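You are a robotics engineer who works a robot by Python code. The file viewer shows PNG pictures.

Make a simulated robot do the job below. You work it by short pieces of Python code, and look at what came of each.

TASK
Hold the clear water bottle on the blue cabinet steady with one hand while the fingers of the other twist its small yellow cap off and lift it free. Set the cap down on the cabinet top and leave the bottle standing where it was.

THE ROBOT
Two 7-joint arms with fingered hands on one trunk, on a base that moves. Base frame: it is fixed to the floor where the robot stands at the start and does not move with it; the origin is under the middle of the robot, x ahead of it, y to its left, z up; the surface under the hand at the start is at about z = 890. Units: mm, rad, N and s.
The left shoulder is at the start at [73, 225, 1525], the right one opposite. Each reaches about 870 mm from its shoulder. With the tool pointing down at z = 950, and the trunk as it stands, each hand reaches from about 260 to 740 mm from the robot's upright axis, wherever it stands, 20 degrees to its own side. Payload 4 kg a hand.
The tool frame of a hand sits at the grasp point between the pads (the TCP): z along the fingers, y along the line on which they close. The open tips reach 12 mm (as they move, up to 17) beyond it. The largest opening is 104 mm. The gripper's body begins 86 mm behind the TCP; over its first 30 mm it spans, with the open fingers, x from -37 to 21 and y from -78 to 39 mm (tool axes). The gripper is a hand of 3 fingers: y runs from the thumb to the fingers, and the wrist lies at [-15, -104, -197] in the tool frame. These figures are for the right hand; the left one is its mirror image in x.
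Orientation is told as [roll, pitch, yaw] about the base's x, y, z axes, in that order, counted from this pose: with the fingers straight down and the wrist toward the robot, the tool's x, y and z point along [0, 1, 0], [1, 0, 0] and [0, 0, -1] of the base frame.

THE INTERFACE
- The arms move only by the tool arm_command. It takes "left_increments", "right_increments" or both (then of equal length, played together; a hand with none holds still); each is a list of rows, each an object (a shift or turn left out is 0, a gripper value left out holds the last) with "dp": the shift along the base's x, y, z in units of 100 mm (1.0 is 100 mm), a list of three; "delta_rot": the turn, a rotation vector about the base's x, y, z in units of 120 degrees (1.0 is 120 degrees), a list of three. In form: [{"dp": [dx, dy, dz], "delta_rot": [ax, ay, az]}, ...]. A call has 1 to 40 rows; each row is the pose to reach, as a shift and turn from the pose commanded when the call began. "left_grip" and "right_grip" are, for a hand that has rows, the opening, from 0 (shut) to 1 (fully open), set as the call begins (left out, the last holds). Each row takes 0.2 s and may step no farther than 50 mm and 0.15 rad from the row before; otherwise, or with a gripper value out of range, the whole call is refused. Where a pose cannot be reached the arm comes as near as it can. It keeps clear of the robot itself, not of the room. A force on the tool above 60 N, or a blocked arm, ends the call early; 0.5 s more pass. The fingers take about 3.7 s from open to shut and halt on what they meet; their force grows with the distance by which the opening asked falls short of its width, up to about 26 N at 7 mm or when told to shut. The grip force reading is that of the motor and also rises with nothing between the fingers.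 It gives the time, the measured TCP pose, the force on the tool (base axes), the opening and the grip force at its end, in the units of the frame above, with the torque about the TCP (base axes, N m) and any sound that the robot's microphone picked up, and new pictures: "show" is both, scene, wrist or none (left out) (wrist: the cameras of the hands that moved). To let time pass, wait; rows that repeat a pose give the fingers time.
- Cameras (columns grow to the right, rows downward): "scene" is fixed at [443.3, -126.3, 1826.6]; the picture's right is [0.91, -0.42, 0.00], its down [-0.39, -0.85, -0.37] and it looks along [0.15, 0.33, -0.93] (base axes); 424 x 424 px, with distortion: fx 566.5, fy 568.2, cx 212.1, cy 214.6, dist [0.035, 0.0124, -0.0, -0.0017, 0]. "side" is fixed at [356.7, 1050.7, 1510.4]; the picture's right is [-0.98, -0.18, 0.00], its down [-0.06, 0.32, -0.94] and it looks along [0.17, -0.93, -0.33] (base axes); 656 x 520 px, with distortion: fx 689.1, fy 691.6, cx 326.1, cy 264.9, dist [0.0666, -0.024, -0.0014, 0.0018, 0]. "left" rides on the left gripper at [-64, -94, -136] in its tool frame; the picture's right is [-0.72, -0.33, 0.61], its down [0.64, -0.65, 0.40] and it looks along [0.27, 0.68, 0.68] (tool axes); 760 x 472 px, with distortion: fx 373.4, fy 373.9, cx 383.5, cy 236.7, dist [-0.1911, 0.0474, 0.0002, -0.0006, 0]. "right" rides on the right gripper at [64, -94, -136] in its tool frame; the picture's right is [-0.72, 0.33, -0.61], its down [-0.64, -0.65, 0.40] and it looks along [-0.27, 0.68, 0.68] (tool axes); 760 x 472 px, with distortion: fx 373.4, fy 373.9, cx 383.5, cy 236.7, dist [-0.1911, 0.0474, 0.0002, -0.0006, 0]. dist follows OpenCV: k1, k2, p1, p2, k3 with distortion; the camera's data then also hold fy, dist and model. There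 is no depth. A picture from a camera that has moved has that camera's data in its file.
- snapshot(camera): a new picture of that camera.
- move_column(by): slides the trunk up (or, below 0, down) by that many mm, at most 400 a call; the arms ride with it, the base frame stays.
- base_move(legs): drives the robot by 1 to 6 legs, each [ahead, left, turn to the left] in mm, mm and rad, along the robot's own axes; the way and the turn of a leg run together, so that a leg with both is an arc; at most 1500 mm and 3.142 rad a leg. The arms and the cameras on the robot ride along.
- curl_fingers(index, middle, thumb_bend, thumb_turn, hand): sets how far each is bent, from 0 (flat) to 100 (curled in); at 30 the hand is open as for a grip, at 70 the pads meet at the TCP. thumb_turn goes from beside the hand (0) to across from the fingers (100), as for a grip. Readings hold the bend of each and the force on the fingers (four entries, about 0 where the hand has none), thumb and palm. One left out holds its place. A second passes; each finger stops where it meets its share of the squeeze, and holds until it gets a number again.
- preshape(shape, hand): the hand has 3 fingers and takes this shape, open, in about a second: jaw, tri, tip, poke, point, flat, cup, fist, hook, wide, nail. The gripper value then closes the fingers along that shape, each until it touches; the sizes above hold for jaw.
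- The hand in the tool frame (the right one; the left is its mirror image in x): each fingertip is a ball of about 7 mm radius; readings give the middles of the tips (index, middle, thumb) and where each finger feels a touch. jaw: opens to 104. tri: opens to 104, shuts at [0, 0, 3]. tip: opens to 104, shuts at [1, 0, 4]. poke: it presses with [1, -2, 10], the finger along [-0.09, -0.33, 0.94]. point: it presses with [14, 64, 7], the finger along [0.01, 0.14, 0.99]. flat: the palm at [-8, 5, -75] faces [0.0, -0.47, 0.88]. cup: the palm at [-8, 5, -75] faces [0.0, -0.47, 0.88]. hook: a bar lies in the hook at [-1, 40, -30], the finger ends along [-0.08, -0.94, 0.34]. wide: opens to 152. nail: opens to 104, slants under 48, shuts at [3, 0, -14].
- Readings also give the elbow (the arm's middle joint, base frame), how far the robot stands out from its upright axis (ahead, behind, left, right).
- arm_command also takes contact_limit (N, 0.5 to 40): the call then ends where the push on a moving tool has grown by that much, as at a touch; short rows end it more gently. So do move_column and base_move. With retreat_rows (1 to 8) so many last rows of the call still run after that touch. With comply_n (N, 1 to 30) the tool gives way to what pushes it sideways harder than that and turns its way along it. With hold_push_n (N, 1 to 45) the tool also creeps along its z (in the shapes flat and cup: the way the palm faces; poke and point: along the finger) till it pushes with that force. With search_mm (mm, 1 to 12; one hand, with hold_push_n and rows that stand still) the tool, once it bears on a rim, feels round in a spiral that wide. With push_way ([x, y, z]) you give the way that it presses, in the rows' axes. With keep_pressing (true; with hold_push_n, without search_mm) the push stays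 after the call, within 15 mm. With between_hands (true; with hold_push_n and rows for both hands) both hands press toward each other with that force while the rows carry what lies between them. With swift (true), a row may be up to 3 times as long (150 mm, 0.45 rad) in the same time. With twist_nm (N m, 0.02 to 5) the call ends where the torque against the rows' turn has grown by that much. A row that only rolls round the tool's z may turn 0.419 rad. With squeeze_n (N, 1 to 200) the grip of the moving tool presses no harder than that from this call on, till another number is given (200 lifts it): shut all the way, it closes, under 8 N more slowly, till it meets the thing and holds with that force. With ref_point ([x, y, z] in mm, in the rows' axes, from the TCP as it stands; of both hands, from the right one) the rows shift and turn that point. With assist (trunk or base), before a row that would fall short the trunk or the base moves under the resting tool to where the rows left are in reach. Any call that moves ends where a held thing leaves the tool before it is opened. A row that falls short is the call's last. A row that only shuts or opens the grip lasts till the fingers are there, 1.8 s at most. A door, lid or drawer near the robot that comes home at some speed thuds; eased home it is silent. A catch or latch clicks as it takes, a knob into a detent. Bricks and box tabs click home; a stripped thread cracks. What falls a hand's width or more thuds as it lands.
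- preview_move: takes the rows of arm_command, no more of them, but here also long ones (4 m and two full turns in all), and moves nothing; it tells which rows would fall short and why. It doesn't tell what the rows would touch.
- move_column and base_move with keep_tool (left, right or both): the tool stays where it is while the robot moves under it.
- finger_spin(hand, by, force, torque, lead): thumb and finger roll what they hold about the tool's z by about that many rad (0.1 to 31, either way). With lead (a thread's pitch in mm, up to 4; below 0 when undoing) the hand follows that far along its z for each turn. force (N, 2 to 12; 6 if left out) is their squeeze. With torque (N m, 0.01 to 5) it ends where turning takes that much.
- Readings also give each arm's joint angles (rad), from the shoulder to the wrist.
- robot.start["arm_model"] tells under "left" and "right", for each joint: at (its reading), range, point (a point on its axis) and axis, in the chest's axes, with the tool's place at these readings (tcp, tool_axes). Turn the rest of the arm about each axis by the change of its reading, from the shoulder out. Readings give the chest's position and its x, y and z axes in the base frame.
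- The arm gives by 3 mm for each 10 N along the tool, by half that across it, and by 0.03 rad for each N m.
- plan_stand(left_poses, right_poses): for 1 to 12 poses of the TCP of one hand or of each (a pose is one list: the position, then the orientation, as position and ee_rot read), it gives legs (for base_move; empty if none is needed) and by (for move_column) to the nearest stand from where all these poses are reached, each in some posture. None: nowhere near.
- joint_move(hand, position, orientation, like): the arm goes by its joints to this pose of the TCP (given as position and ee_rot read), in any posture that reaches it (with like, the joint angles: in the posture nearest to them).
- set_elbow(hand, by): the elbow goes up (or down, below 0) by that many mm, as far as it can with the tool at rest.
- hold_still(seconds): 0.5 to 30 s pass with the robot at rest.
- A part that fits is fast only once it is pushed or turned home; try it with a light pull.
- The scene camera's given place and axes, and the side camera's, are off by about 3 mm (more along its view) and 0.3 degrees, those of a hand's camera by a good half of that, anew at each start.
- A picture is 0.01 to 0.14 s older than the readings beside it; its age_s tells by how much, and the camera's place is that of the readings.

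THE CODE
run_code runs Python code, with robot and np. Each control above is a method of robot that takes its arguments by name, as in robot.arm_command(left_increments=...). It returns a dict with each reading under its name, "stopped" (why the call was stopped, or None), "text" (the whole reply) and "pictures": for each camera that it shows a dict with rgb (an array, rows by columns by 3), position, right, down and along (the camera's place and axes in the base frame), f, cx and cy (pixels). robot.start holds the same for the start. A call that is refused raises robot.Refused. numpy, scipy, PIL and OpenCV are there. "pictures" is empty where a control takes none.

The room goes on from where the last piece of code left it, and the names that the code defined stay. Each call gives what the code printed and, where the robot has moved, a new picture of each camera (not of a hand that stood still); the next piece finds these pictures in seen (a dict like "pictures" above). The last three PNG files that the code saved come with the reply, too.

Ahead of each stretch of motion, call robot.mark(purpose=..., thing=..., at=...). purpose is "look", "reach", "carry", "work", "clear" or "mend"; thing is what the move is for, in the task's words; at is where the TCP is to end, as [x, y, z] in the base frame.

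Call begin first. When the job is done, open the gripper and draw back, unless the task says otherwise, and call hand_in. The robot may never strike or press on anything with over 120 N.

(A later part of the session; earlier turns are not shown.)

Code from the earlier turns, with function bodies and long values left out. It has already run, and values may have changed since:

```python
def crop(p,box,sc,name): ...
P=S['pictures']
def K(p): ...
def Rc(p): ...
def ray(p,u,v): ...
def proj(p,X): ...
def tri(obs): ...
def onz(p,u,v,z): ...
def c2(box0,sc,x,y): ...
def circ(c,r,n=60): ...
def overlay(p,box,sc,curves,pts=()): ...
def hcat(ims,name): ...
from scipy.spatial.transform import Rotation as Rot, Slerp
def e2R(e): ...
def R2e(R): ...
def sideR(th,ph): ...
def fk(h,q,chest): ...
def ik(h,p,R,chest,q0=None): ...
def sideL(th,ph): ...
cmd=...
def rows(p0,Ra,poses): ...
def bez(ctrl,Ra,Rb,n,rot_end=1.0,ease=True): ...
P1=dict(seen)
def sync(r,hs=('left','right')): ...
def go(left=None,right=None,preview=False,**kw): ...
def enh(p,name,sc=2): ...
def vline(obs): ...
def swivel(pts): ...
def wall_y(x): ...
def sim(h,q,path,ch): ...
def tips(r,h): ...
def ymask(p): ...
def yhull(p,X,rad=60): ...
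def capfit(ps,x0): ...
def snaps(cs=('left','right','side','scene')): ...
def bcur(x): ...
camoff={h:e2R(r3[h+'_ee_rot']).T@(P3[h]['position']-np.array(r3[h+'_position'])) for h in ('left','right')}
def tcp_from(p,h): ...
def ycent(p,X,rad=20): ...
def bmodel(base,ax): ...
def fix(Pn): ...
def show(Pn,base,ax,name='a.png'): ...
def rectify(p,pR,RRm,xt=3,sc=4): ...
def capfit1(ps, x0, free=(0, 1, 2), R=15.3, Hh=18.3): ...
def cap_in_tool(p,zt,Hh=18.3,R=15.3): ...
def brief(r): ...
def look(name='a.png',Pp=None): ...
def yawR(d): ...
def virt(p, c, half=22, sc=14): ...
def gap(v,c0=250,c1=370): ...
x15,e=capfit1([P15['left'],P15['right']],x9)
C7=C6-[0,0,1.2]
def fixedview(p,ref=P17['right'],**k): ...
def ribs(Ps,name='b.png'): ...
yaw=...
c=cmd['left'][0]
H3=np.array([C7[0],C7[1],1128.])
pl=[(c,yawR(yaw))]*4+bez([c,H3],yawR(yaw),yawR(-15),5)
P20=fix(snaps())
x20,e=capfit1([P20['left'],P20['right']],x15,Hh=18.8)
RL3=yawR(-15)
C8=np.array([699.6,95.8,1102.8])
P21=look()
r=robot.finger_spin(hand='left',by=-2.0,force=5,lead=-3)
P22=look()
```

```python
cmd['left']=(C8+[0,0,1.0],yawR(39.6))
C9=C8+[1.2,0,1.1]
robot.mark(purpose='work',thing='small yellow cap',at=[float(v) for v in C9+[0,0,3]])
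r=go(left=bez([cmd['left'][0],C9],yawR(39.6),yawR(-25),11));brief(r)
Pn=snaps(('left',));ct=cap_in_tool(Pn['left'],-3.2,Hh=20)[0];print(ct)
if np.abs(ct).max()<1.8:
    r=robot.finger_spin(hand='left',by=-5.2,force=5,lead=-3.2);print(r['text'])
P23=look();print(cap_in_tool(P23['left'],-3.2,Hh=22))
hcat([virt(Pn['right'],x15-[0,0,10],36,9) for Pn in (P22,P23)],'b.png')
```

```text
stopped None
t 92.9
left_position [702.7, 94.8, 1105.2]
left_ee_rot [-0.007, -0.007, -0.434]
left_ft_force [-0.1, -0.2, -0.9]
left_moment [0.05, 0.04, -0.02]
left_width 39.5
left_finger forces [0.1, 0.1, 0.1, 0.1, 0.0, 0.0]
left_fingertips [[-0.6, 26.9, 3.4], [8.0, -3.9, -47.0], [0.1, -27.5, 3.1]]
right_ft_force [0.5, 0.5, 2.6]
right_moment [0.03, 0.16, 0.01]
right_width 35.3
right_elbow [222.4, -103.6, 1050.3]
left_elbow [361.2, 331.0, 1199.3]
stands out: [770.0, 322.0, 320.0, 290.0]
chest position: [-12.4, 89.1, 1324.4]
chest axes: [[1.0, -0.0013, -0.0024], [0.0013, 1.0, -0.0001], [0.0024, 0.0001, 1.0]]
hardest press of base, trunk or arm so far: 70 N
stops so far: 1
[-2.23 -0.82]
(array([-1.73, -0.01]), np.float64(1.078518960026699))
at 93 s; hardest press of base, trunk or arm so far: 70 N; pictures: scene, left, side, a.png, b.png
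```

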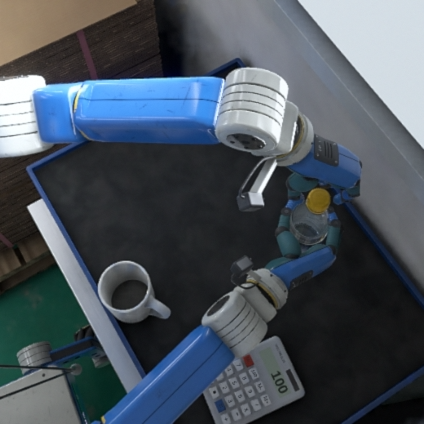

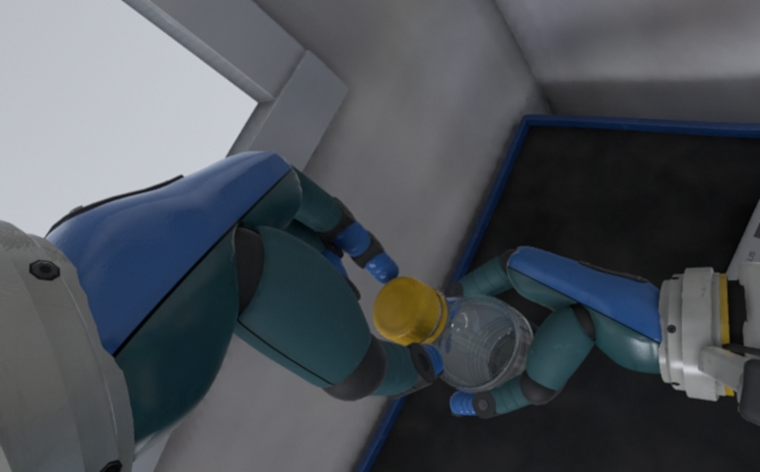

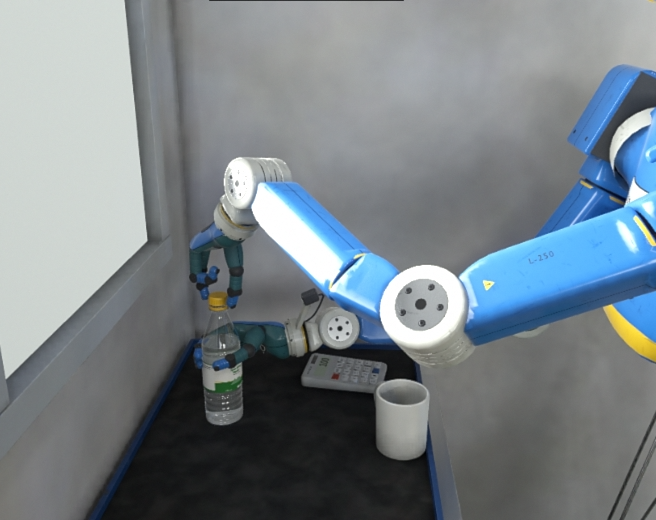

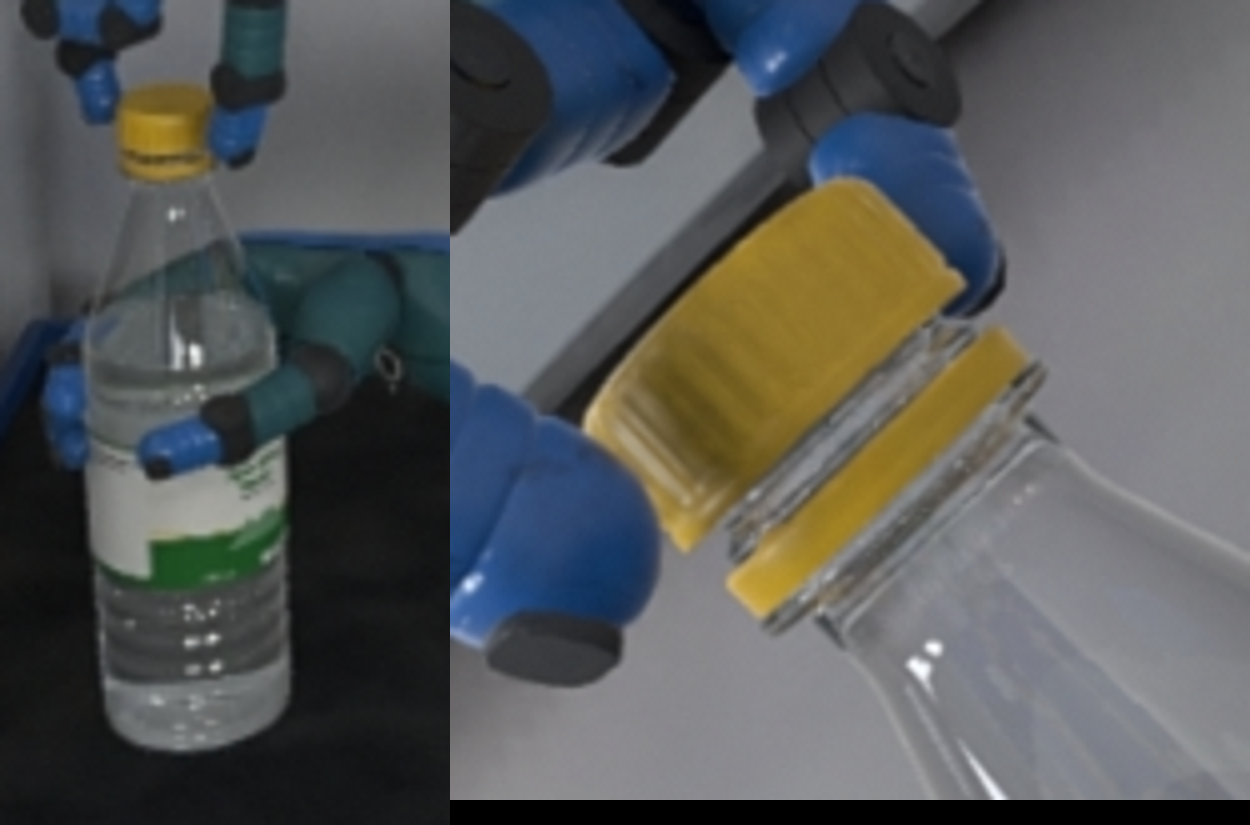

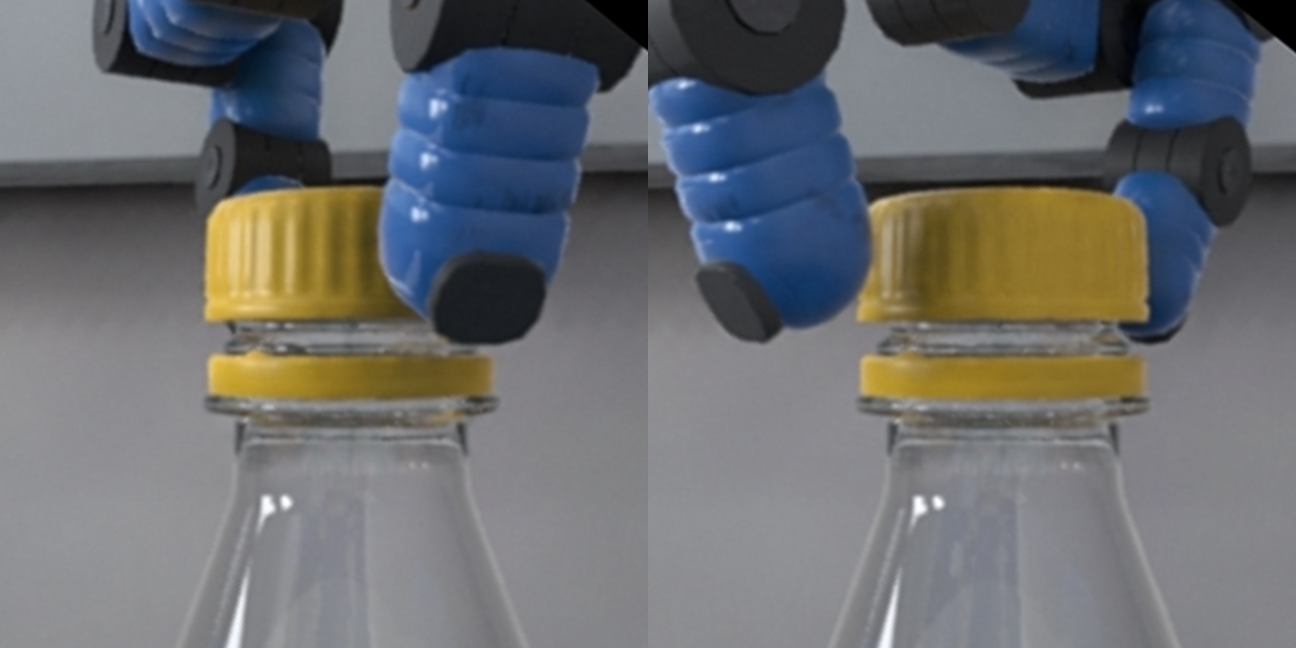

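```python
C10=C9+[-0.6,-1.3,-0.7]
r=go(left=[(C10,yawR(-25))])
Pn=snaps(('left',));ct=cap_in_tool(Pn['left'],-3.0,Hh=20)[0];print(ct)
if np.abs(ct).max()<2.0:
    r=robot.finger_spin(hand='left',by=-4.15,force=5,lead=-3.2);print(r['text'])
P24=look();print(cap_in_tool(P24['left'],-3.2,Hh=22))
hcat([virt(Pn['right'],x15-[0,0,10],36,9) for Pn in (P23,P24)],'b.png')
```

```text
[-0.26  0.52]
t: 105.4
left_position: [701.3, 93.6, 1110.2]
left_ee_rot: [-0.012, 0.005, 0.613]
left_ft_force: [-0.1, 0.8, 0.2]
left_moment: [-0.03, 0.0, 0.01]
left_width: 26.0
left_finger_force: 4.9
left_shape: tip
left_bend: [59.0, 99.0, 60.0, 100.0]
left_finger forces: [4.2, 0.1, 0.0, 0.0, 4.2, 0.0]
left_fingertips: [[-0.9, 20.7, 3.6], [9.3, -2.8, -56.4], [0.5, -21.1, 2.0]]
left_touch: [[-0.4, 15.4, 3.8], -, [-1.6, -16.0, 2.8]]
left_joint angles: [1.18, 0.045, -0.48, 0.99, 0.035, -1.728, 1.21]
left_elbow: [366.2, 249.5, 1223.3]
right_position: [718.0, 118.1, 1004.9]
right_ee_rot: [1.416, 0.037, -0.525]
right_ft_force: [0.2, 0.7, 3.6]
right_moment: [-0.03, 0.13, -0.02]
right_width: 35.3
right_finger_force: 22.0
right_shape: jaw
right_bend: [64.0, 64.0, 51.0, 100.0]
right_finger forces: [17.1, 6.9, 0.0, 0.0, 23.8, 0.0]
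right_fingertips: [[4.9, 17.0, 2.2], [-10.8, 17.4, 2.7], [-0.1, -26.8, 2.2]]
right_touch: [[6.1, 27.0, -24.3], [-11.3, 14.2, -1.2], [1.3, -32.1, -26.1]]
right_joint angles: [0.463, -0.038, -0.206, 1.155, 0.457, -0.171, 1.127]
right_elbow: [223.8, -105.3, 1051.5]
trunk travel left (down, up): [-740.0, 200.0]
robot x, y, heading: [-19.6, 86.6, -0.003]
stands out: [770.0, 322.0, 304.0, 290.0]
chest position: [-12.4, 88.6, 1324.4]
chest axes: [[1.0, -0.0013, -0.0024], [0.0013, 1.0, 0.0003], [0.0024, -0.0003, 1.0]]
hardest press of base, trunk or arm so far: 70 N
stops so far: 1
fingers rolled: -2.094
strokes: 2
stopped: it has come off its thread and is still held
(array([-1.56, -0.46]), np.float64(1.0763308657429462))
at 105 s; hardest press of base, trunk or arm so far: 70 N; pictures: scene, left, side, a.png, b.png
```

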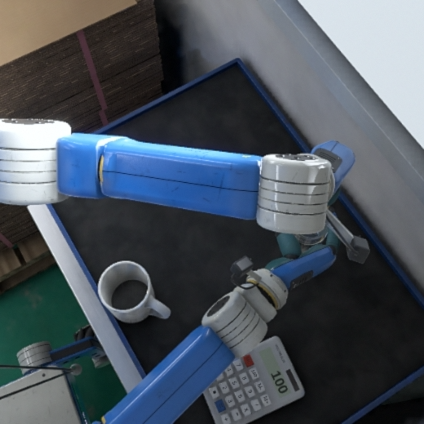

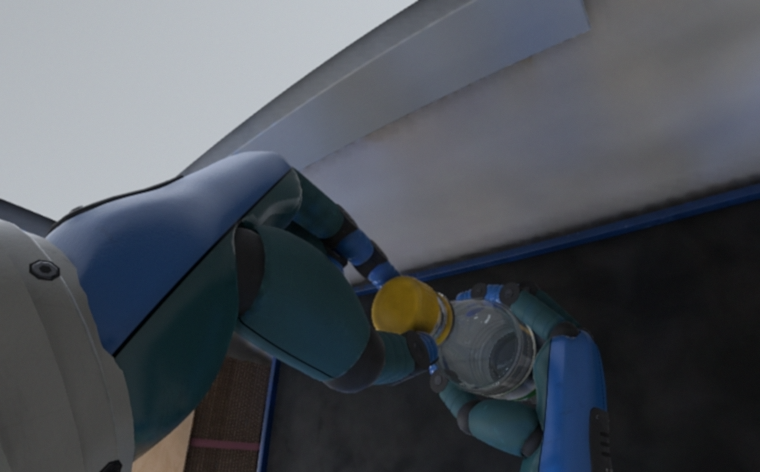

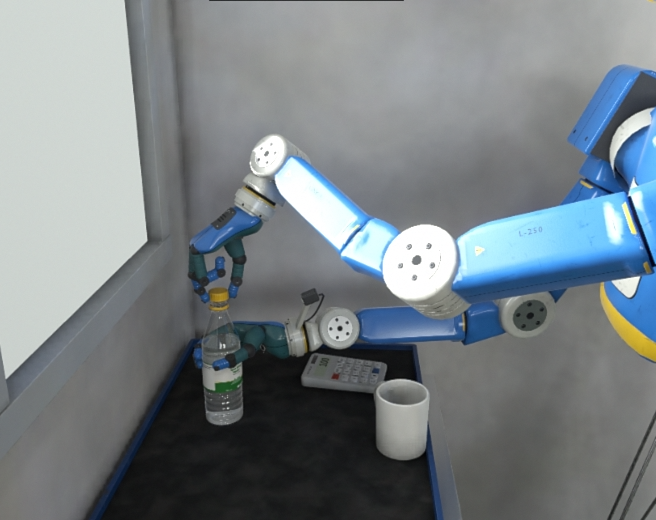

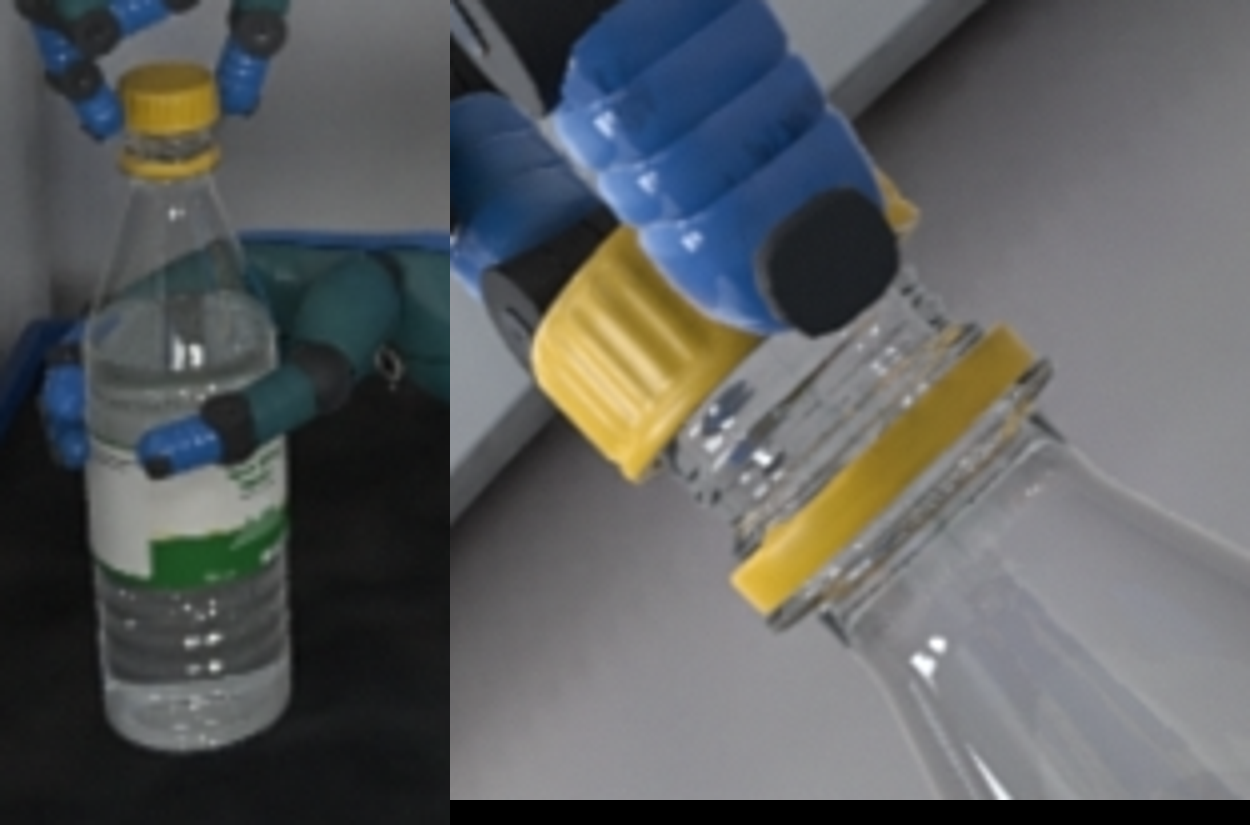

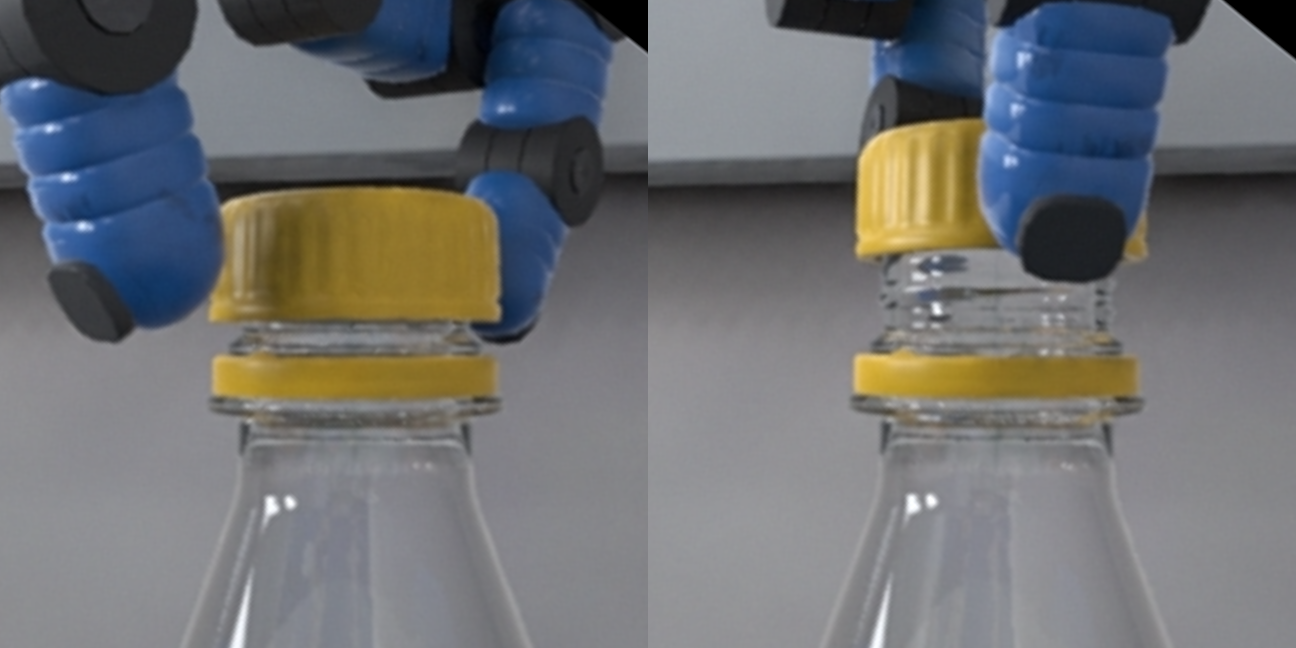

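```python
sync(r,('left',));p0,Ra=cmd['left']
Dp=np.array([635,255,922.]);RL4=yawR(0)
pl=[(p0+[0,0,dz],Ra) for dz in (4,10,18,28)]
pl+=bez([pl[-1][0],p0+[0,0,85],[640,250,1210],[635,255,1050],Dp],Ra,RL4,16,rot_end=0.6)
for p_,R_ in pl[3::2]: print(p_,'cam',p_+R_@camoff['left'])
print(P24['right']['position'])
pv=go(pl,preview=True);print(pv['text'])
if 'every row is in reach' in pv['text']:
    robot.mark(purpose='carry',thing='small yellow cap',at=[635,255,904])
    r=go(left=pl);brief(r)
    P25=fix(snaps())
    c=proj(P25['side'],Dp)[0].astype(int)
    hcat([overlay(P25['side'],(c[0]-50,c[1]-70,c[0]+50,min(520,c[1]+40)),6,[]),overlay(P25['right'],(160,30,360,230),4,[])],'a.png')
```

```text
[ 701.3   93.6 1138.2] cam [ 660.27  -11.95 1275.98]
[ 696.75  105.17 1161.14] cam [ 648.08    2.68 1298.75]
[ 681.29  144.1  1172.58] cam [ 620.65   47.82 1309.93]
[ 661.98  191.96 1153.63] cam [ 587.48  105.47 1290.66]
[ 647.18  227.75 1106.51] cam [ 559.27  154.33 1243.22]
[ 639.25  246.13 1048.5 ] cam [ 544.28  181.76 1185.05]
[636.02 253.12 993.29] cam [ 541.04  188.75 1129.83]
[635.11 254.84 949.05] cam [ 540.13  190.47 1085.59]
[635. 255. 922.] cam [ 540.02  190.63 1058.54]
[ 576.6   55.2 1093.2]
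every row is in reach
left fingertips at the last pose, as now bent (base frame): [[655.0, 256.0, 918.0], [632.0, 265.0, 978.0], [613.0, 256.0, 919.0]]
stopped None
t 110.2
left_position [634.3, 256.5, 922.2]
left_ee_rot [-0.004, 0.003, 0.004]
left_ft_force [-0.1, -0.4, -0.3]
left_moment [0.0, 0.0, 0.0]
left_width 24.3
left_finger forces [24.0, 0.0, 0.0, 0.1, 23.9, 0.0]
left_fingertips [[-2.6, 19.0, 4.5], [9.0, -2.4, -57.9], [-2.1, -19.8, 3.6]]
left_touch [[-2.6, 16.1, 3.7], None, [-1.8, -15.1, 3.5]]
right_ft_force [-0.3, 0.0, 3.1]
right_moment [0.08, 0.12, 0.03]
right_width 35.3
right_elbow [222.8, -102.1, 1049.5]
left_elbow [249.1, 423.3, 1083.7]
stands out: [770.0, 323.0, 412.0, 289.0]
chest position: [-13.3, 91.2, 1325.0]
chest axes: [[1.0, -0.0013, -0.002], [0.0013, 1.0, -0.0006], [0.002, 0.0006, 1.0]]
hardest press of base, trunk or arm so far: 70 N
stops so far: 1
at 110 s; hardest press of base, trunk or arm so far: 70 N; pictures: scene, left, side, a.png
```

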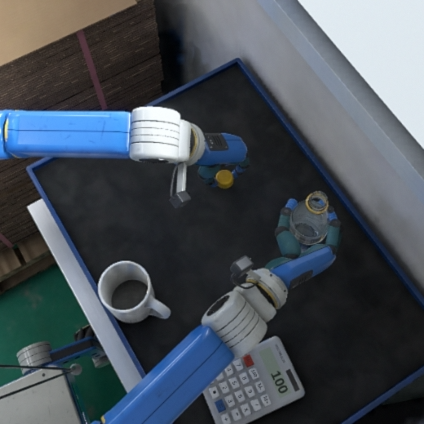

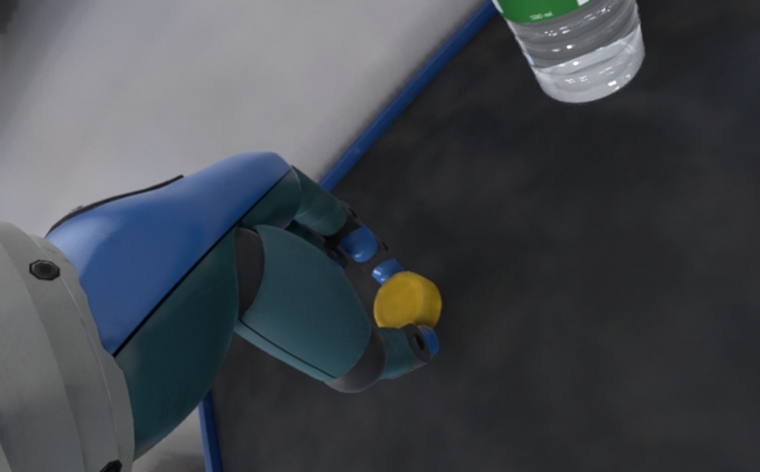

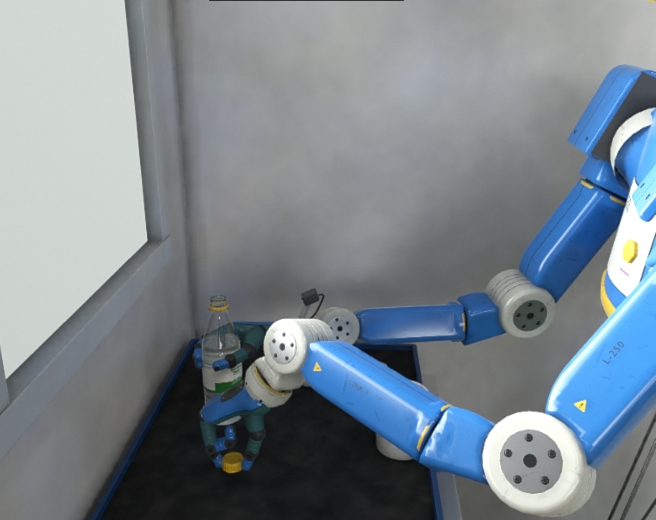

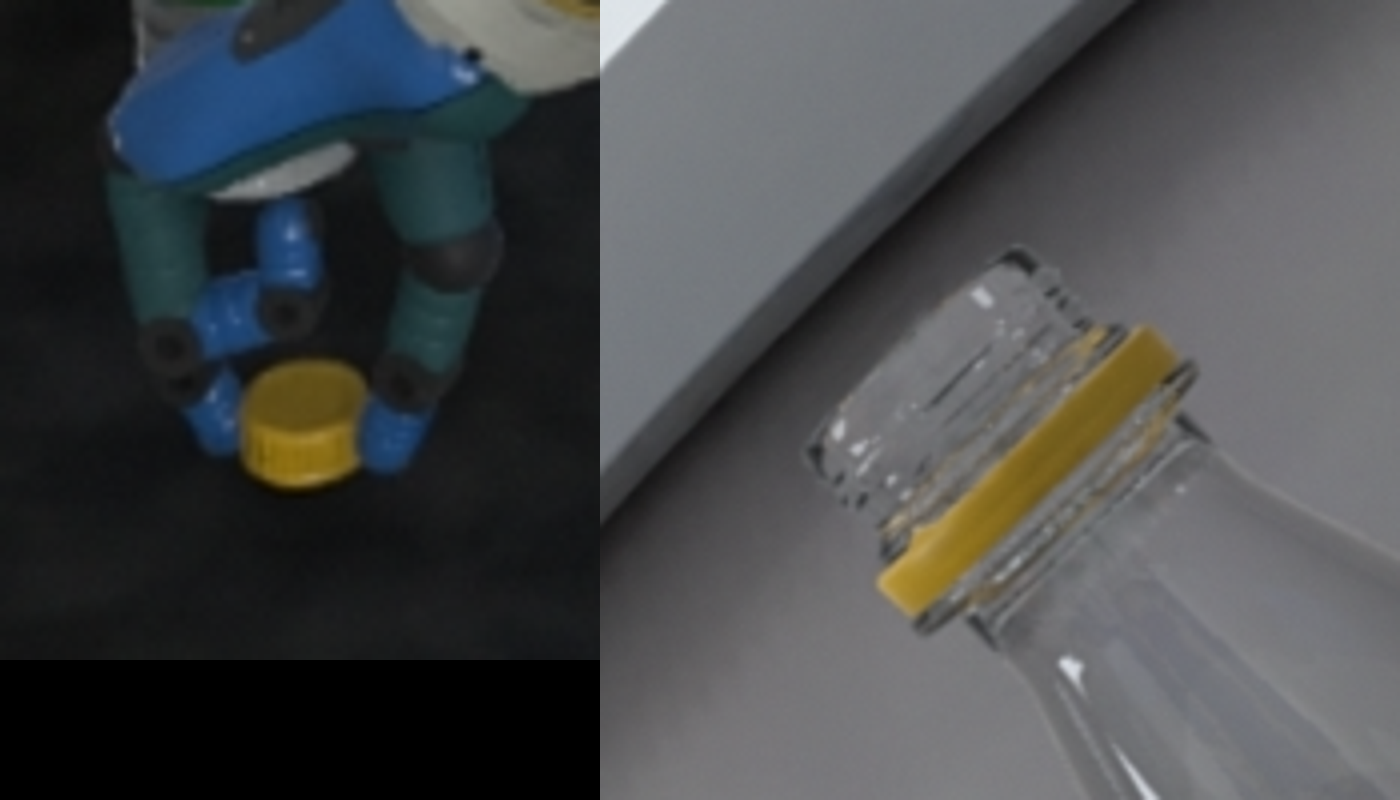

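```python
pl=[(Dp-[0,0,dz],RL4) for dz in (4,8,11,13,15,16.5,18,19.5,21,22.5,24,25.5)]
r=go(left=pl,contact_limit=2.5,squeeze_n=8);brief(r)
P26=fix(snaps());c=proj(P26['side'],r['left_position'])[0].astype(int)
hcat([overlay(P26['side'],(c[0]-50,c[1]-70,c[0]+50,min(520,c[1]+40)),6,[]),overlay(P26['left'],(320,230,500,400),4,[])],'a.png')
```

```text
stopped stopped in row 12 (left hand): the force on the tool changed by as much as was asked; the commanded pose now lies on the row's line, as far along as the tool got
t 113.0
left_position [635.3, 256.4, 902.2]
left_ee_rot [-0.004, 0.003, 0.004]
left_ft_force [-0.1, 0.6, 1.1]
left_moment [-0.04, -0.02, -0.01]
left_width 26.8
left_finger forces [8.6, 0.0, 0.0, 0.0, 8.0, 0.0]
left_fingertips [[-0.1, 19.6, 3.3], [9.1, -1.9, -58.4], [-0.2, -22.5, 3.5]]
left_touch [[0.4, 15.8, 4.7], None, [0.0, -16.9, 2.6]]
right_ft_force [0.2, 0.1, 2.5]
right_moment [0.08, 0.14, 0.05]
right_width 35.4
right_elbow [222.8, -102.1, 1049.5]
left_elbow [245.0, 419.3, 1082.9]
chest position: [-13.5, 91.4, 1325.0]
chest axes: [[1.0, -0.0012, -0.0018], [0.0012, 1.0, -0.0007], [0.0018, 0.0007, 1.0]]
hardest press of base, trunk or arm so far: 70 N
stops so far: 1
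stopped in row 12 (left hand): the force on the tool changed by as much as was asked; the commanded pose now lies on the row's line, as far along as the tool got
at 113 s; hardest press of base, trunk or arm so far: 70 N; pictures: scene, left, side, a.png
```

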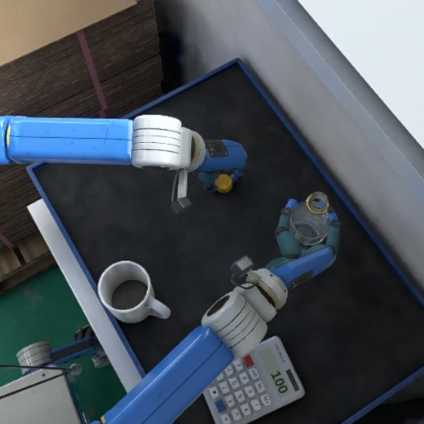

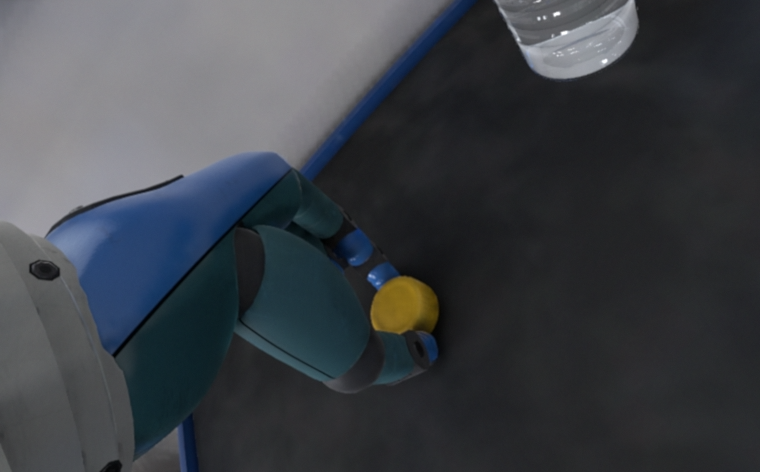

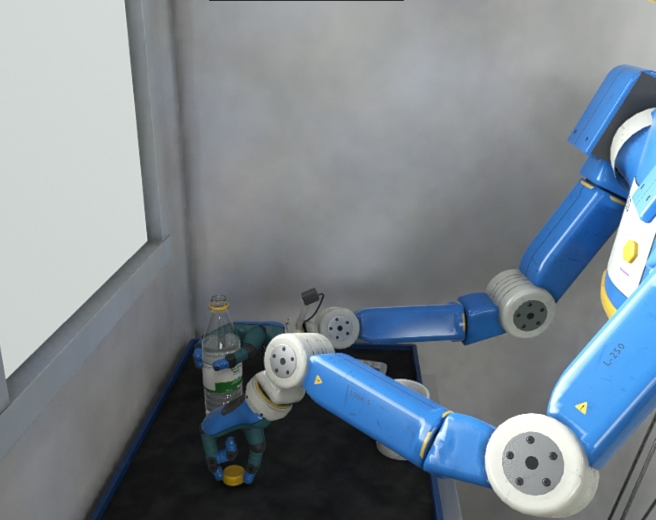

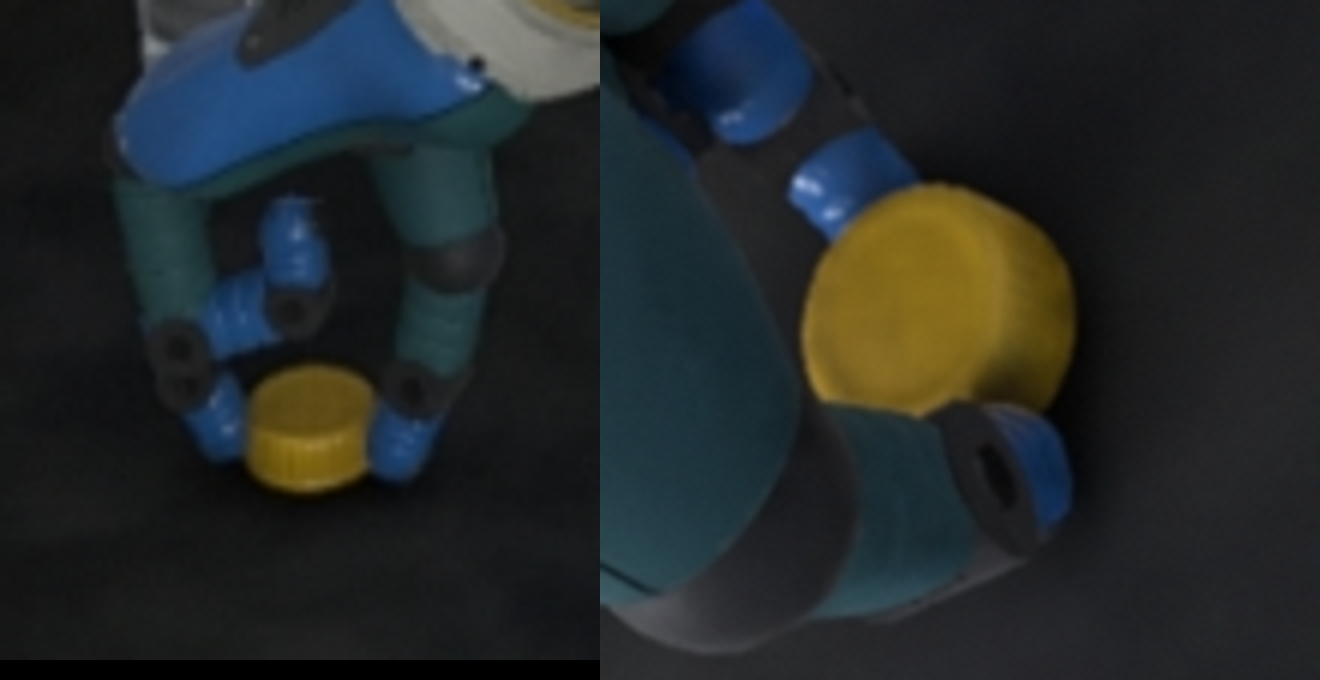

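```python
p0,Ra=cmd['left'];q0,Rq=cmd['right']
E=np.array([570,290,1060.])
pl=[(p0,Ra)]*2+[(p0+[0,0,1],Ra),(p0+[0,0,3],Ra)]+bez([p0+[0,0,3],p0+[0,0,110],E],Ra,Ra,9)
pr=[(q0+[0,0,1.5],Rq)]*6+bez([q0+[0,0,1.5],q0+[0,0,1.5]-6*Rq[:,2]],Rq,Rq,7)
pv=go(pl,pr,preview=True);print(pv['text'])
if 'every row is in reach' in pv['text']:
    robot.mark(purpose='clear',thing='small yellow cap',at=[float(v) for v in E])
    r=go(pl,pr,left_grip=0.6,right_grip=0.95);print(r['text'])
```

```text
every row is in reach
left fingertips at the last pose, as now bent (base frame): [[589.0, 290.0, 1056.0], [568.0, 299.0, 1119.0], [548.0, 290.0, 1057.0]]
right fingertips at the last pose, as now bent (base frame): [[732.0, 107.0, 1012.0], [730.0, 105.0, 995.0], [693.0, 128.0, 1007.0]]
t: 116.6
left_position: [570.8, 289.4, 1060.0]
left_ee_rot: [-0.004, 0.003, 0.004]
left_ft_force: [-0.3, -0.3, -1.3]
left_moment: [-0.02, 0.0, -0.02]
left_width: 64.3
left_finger_force: 0.0
left_shape: tip
left_bend: [45.0, 93.0, 45.0, 100.0]
left_finger forces: [0.0, 0.1, 0.0, 0.0, 0.0, 0.0]
left_fingertips: [[0.1, 39.4, 4.0], [9.1, -4.1, -46.7], [-0.9, -39.2, 2.7]]
left_joint angles: [0.49, 0.597, -0.295, 1.967, 0.449, -1.611, 0.592]
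left_elbow: [236.3, 471.8, 1107.3]
right_position: [715.1, 113.2, 1006.2]
right_ee_rot: [1.417, 0.04, -0.525]
right_ft_force: [0.3, 1.0, -0.1]
right_moment: [-0.01, -0.02, 0.0]
right_width: 95.8
right_finger_force: 0.2
right_shape: jaw
right_bend: [33.0, 32.0, 34.0, 97.0]
right_finger forces: [0.0, 0.1, 0.0, 0.0, 0.0, 0.0]
right_fingertips: [[5.6, 56.1, 2.5], [-11.0, 55.6, 4.3], [-0.4, -57.8, 2.5]]
right_joint angles: [0.45, -0.016, -0.227, 1.185, 0.412, -0.182, 1.201]
right_elbow: [221.3, -111.9, 1049.7]
left joints allow a turn about the tool's z of: [3.665, -0.698]
right joints allow a turn about the tool's z of: [0.349, -1.047]
trunk travel left (down, up): [-740.0, 200.0]
robot x, y, heading: [-19.6, 86.6, -0.003]
stands out: [792.0, 323.0, 461.0, 287.0]
chest position: [-11.4, 90.6, 1323.7]
chest axes: [[1.0, -0.0013, -0.0025], [0.0013, 1.0, -0.001], [0.0025, 0.001, 1.0]]
hardest press of base, trunk or arm so far: 70 N
stops so far: 1
at 117 s; hardest press of base, trunk or arm so far: 70 N; pictures: scene, right, left, side
```

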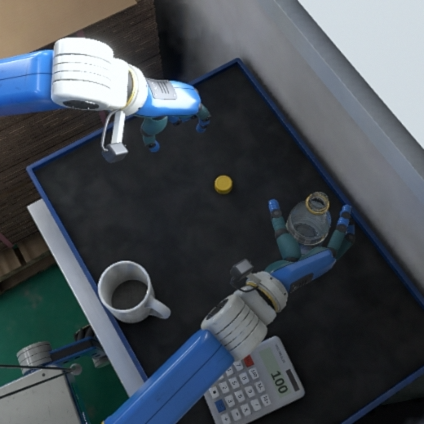

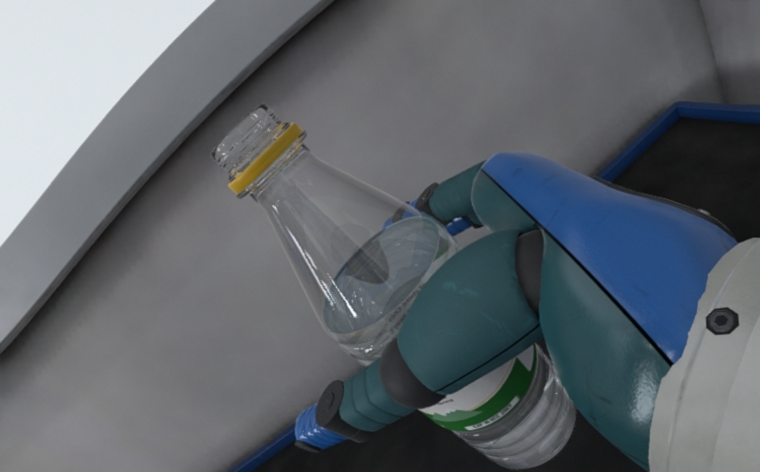

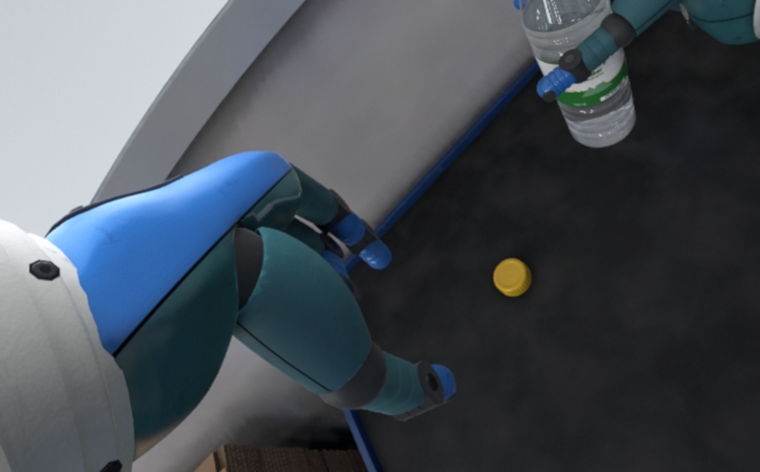

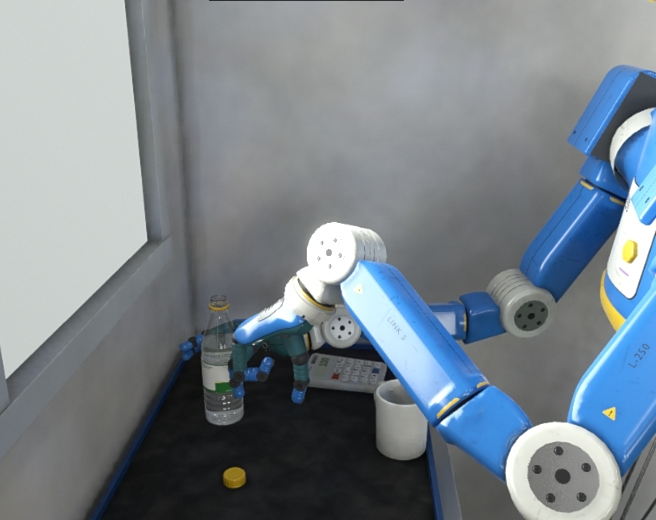

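```python
q0,Rq=cmd['right'];F=np.array([628,22,1055.])
pr=bez([q0,q0-85*Rq[:,2],F],Rq,Rq,9)
ch=np.array(r['chest position']);t_,R_,pts=fk('right',np.array(r['right_joint angles']),ch);sw=swivel(pts)
W=F+Rq@np.array([-15,-104,-197]);Sh=pts[1];a=(W-Sh);L=np.linalg.norm(a);a/=L;d=np.array([0,0,-1.]);d-=a*(a@d);d/=np.linalg.norm(d)
cl=[]
for s_ in (sw,sw-10,sw-20):
    El=(Sh+W)/2+np.sqrt(321.5**2-L*L/4)*Rot.from_rotvec(a*np.radians(s_)).apply(d);cl.append(El[1]-72-wall_y(El[0]));print(round(s_),El,cl[-1])
tp=np.array(r['right_fingertips']);print([round(float(np.min(np.linalg.norm((p_+tp@R_.T)[:,:2]-[703,94],axis=1))-39.5)) for p_,R_ in pr])
pv=go(right=pr,preview=True);print(pv['text'])
if 'every row is in reach' in pv['text'] and min(cl)>15:
    robot.mark(purpose='clear',thing='clear water bottle',at=[float(v) for v in F])
    r=go(right=pr);print(r['text'])
    PE=snaps(('scene','side'))
    hcat([P1['scene']['rgb'],PE['scene']['rgb']],'a.png')
    hcat([overlay(Pn['side'],(180,280,440,510),3,[]) for Pn in (P,PE)],'b.png')
```

```text
-7 [ 130.22 -157.19 1012.47] 105.03507463275588
-17 [ 138.82 -195.32 1019.44] 65.80786475162063
-27 [ 150.87 -231.03 1031.9 ] 28.549844668050298
[17, 15, 15, 20, 30, 40, 49, 57, 61]
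every row is in reach
right fingertips at the last pose, as now bent (base frame): [[680.0, -4.0, 1063.0], [679.0, -5.0, 1046.0], [581.0, 51.0, 1062.0]]
t: 119.1
left_position: [570.5, 289.8, 1060.6]
left_ee_rot: [-0.004, 0.003, 0.004]
left_ft_force: [-0.3, 0.2, -0.8]
left_moment: [-0.03, -0.02, 0.01]
left_width: 64.3
left_finger_force: 0.0
left_shape: tip
left_bend: [45.0, 93.0, 45.0, 100.0]
left_finger forces: [0.1, 0.0, 0.0, 0.1, 0.0, 0.0]
left_fingertips: [[0.1, 39.4, 4.0], [9.1, -4.1, -46.7], [-0.9, -39.2, 2.7]]
left_joint angles: [0.492, 0.597, -0.295, 1.965, 0.45, -1.611, 0.59]
left_elbow: [234.7, 471.8, 1106.0]
right_position: [628.7, 20.5, 1060.4]
right_ee_rot: [1.417, 0.04, -0.525]
right_ft_force: [0.8, 1.0, 1.1]
right_moment: [0.03, 0.01, 0.03]
right_width: 95.8
right_finger_force: 0.1
right_shape: jaw
right_bend: [33.0, 32.0, 34.0, 97.0]
right_finger forces: [0.0, 0.0, 0.1, 0.0, 0.0, 0.1]
right_fingertips: [[5.6, 56.1, 2.5], [-11.0, 55.6, 4.3], [-0.4, -57.8, 2.5]]
right_joint angles: [0.155, 0.19, -0.22, 1.765, 0.442, -0.445, 1.304]
right_elbow: [132.7, -187.0, 1016.6]
right joints allow a turn about the tool's z of: [2.793, -5.585]
trunk travel left (down, up): [-740.0, 200.0]
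robot x, y, heading: [-19.6, 86.6, -0.003]
stands out: [706.0, 323.0, 460.0, 339.0]
chest position: [-12.2, 89.5, 1325.0]
chest axes: [[1.0, -0.0013, -0.0023], [0.0013, 1.0, -0.0005], [0.0023, 0.0005, 1.0]]
hardest press of base, trunk or arm so far: 70 N
stops so far: 1
at 119 s; hardest press of base, trunk or arm so far: 70 N; pictures: scene, right, side, a.png, b.png
```

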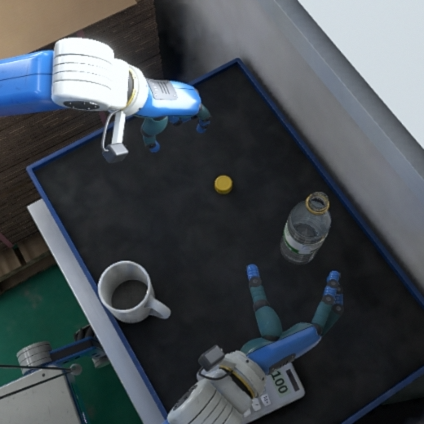

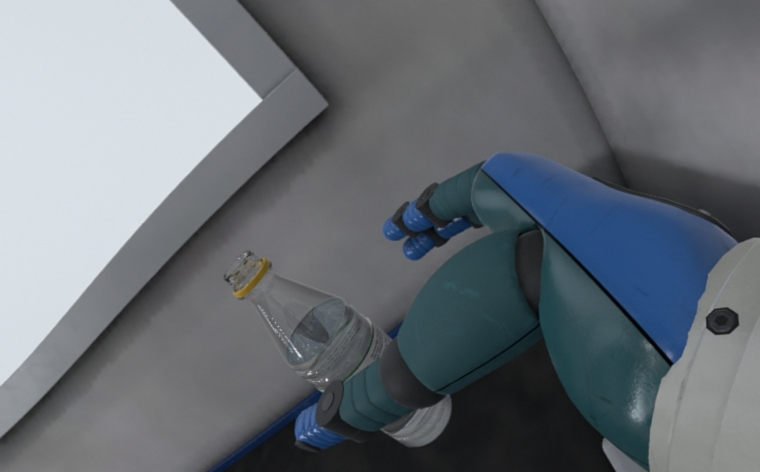

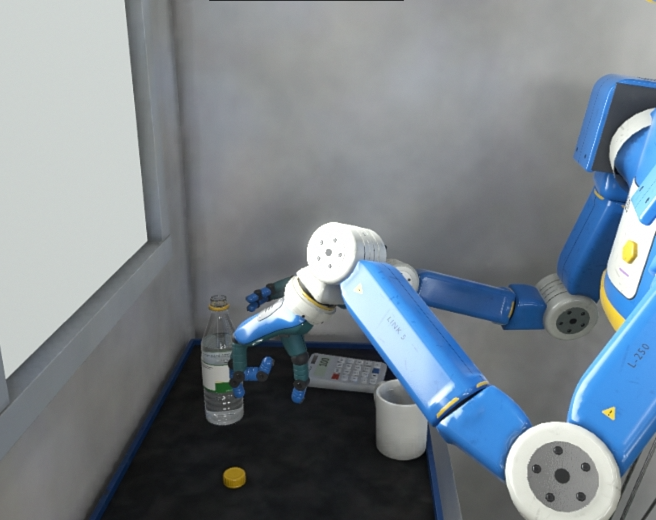

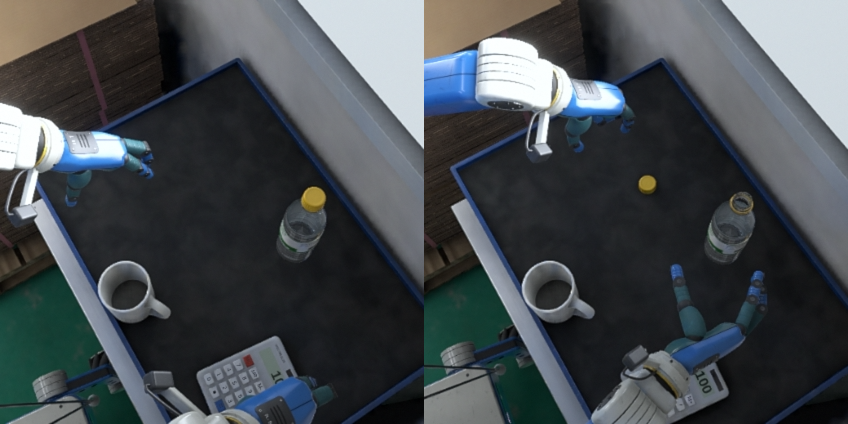

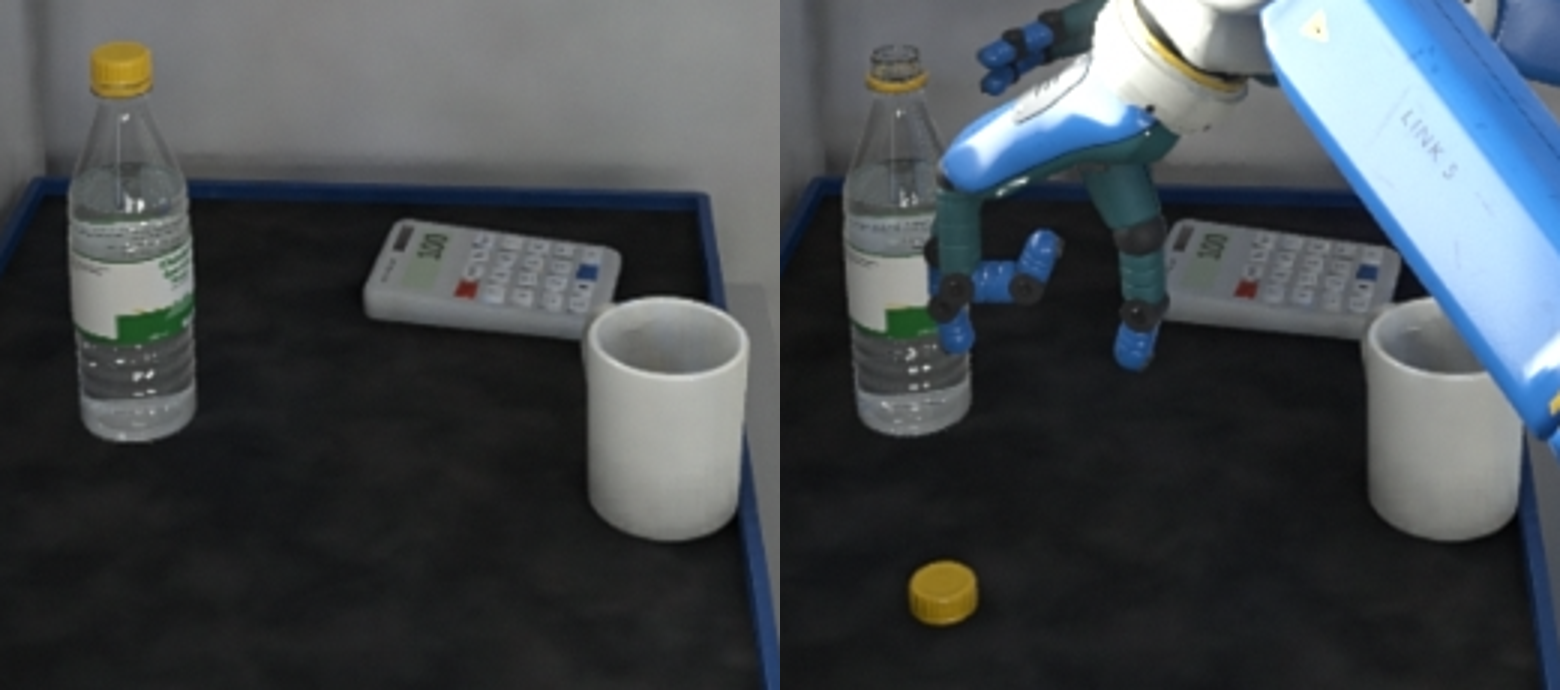

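Request:
hand_in()

```text
Handed in.
```

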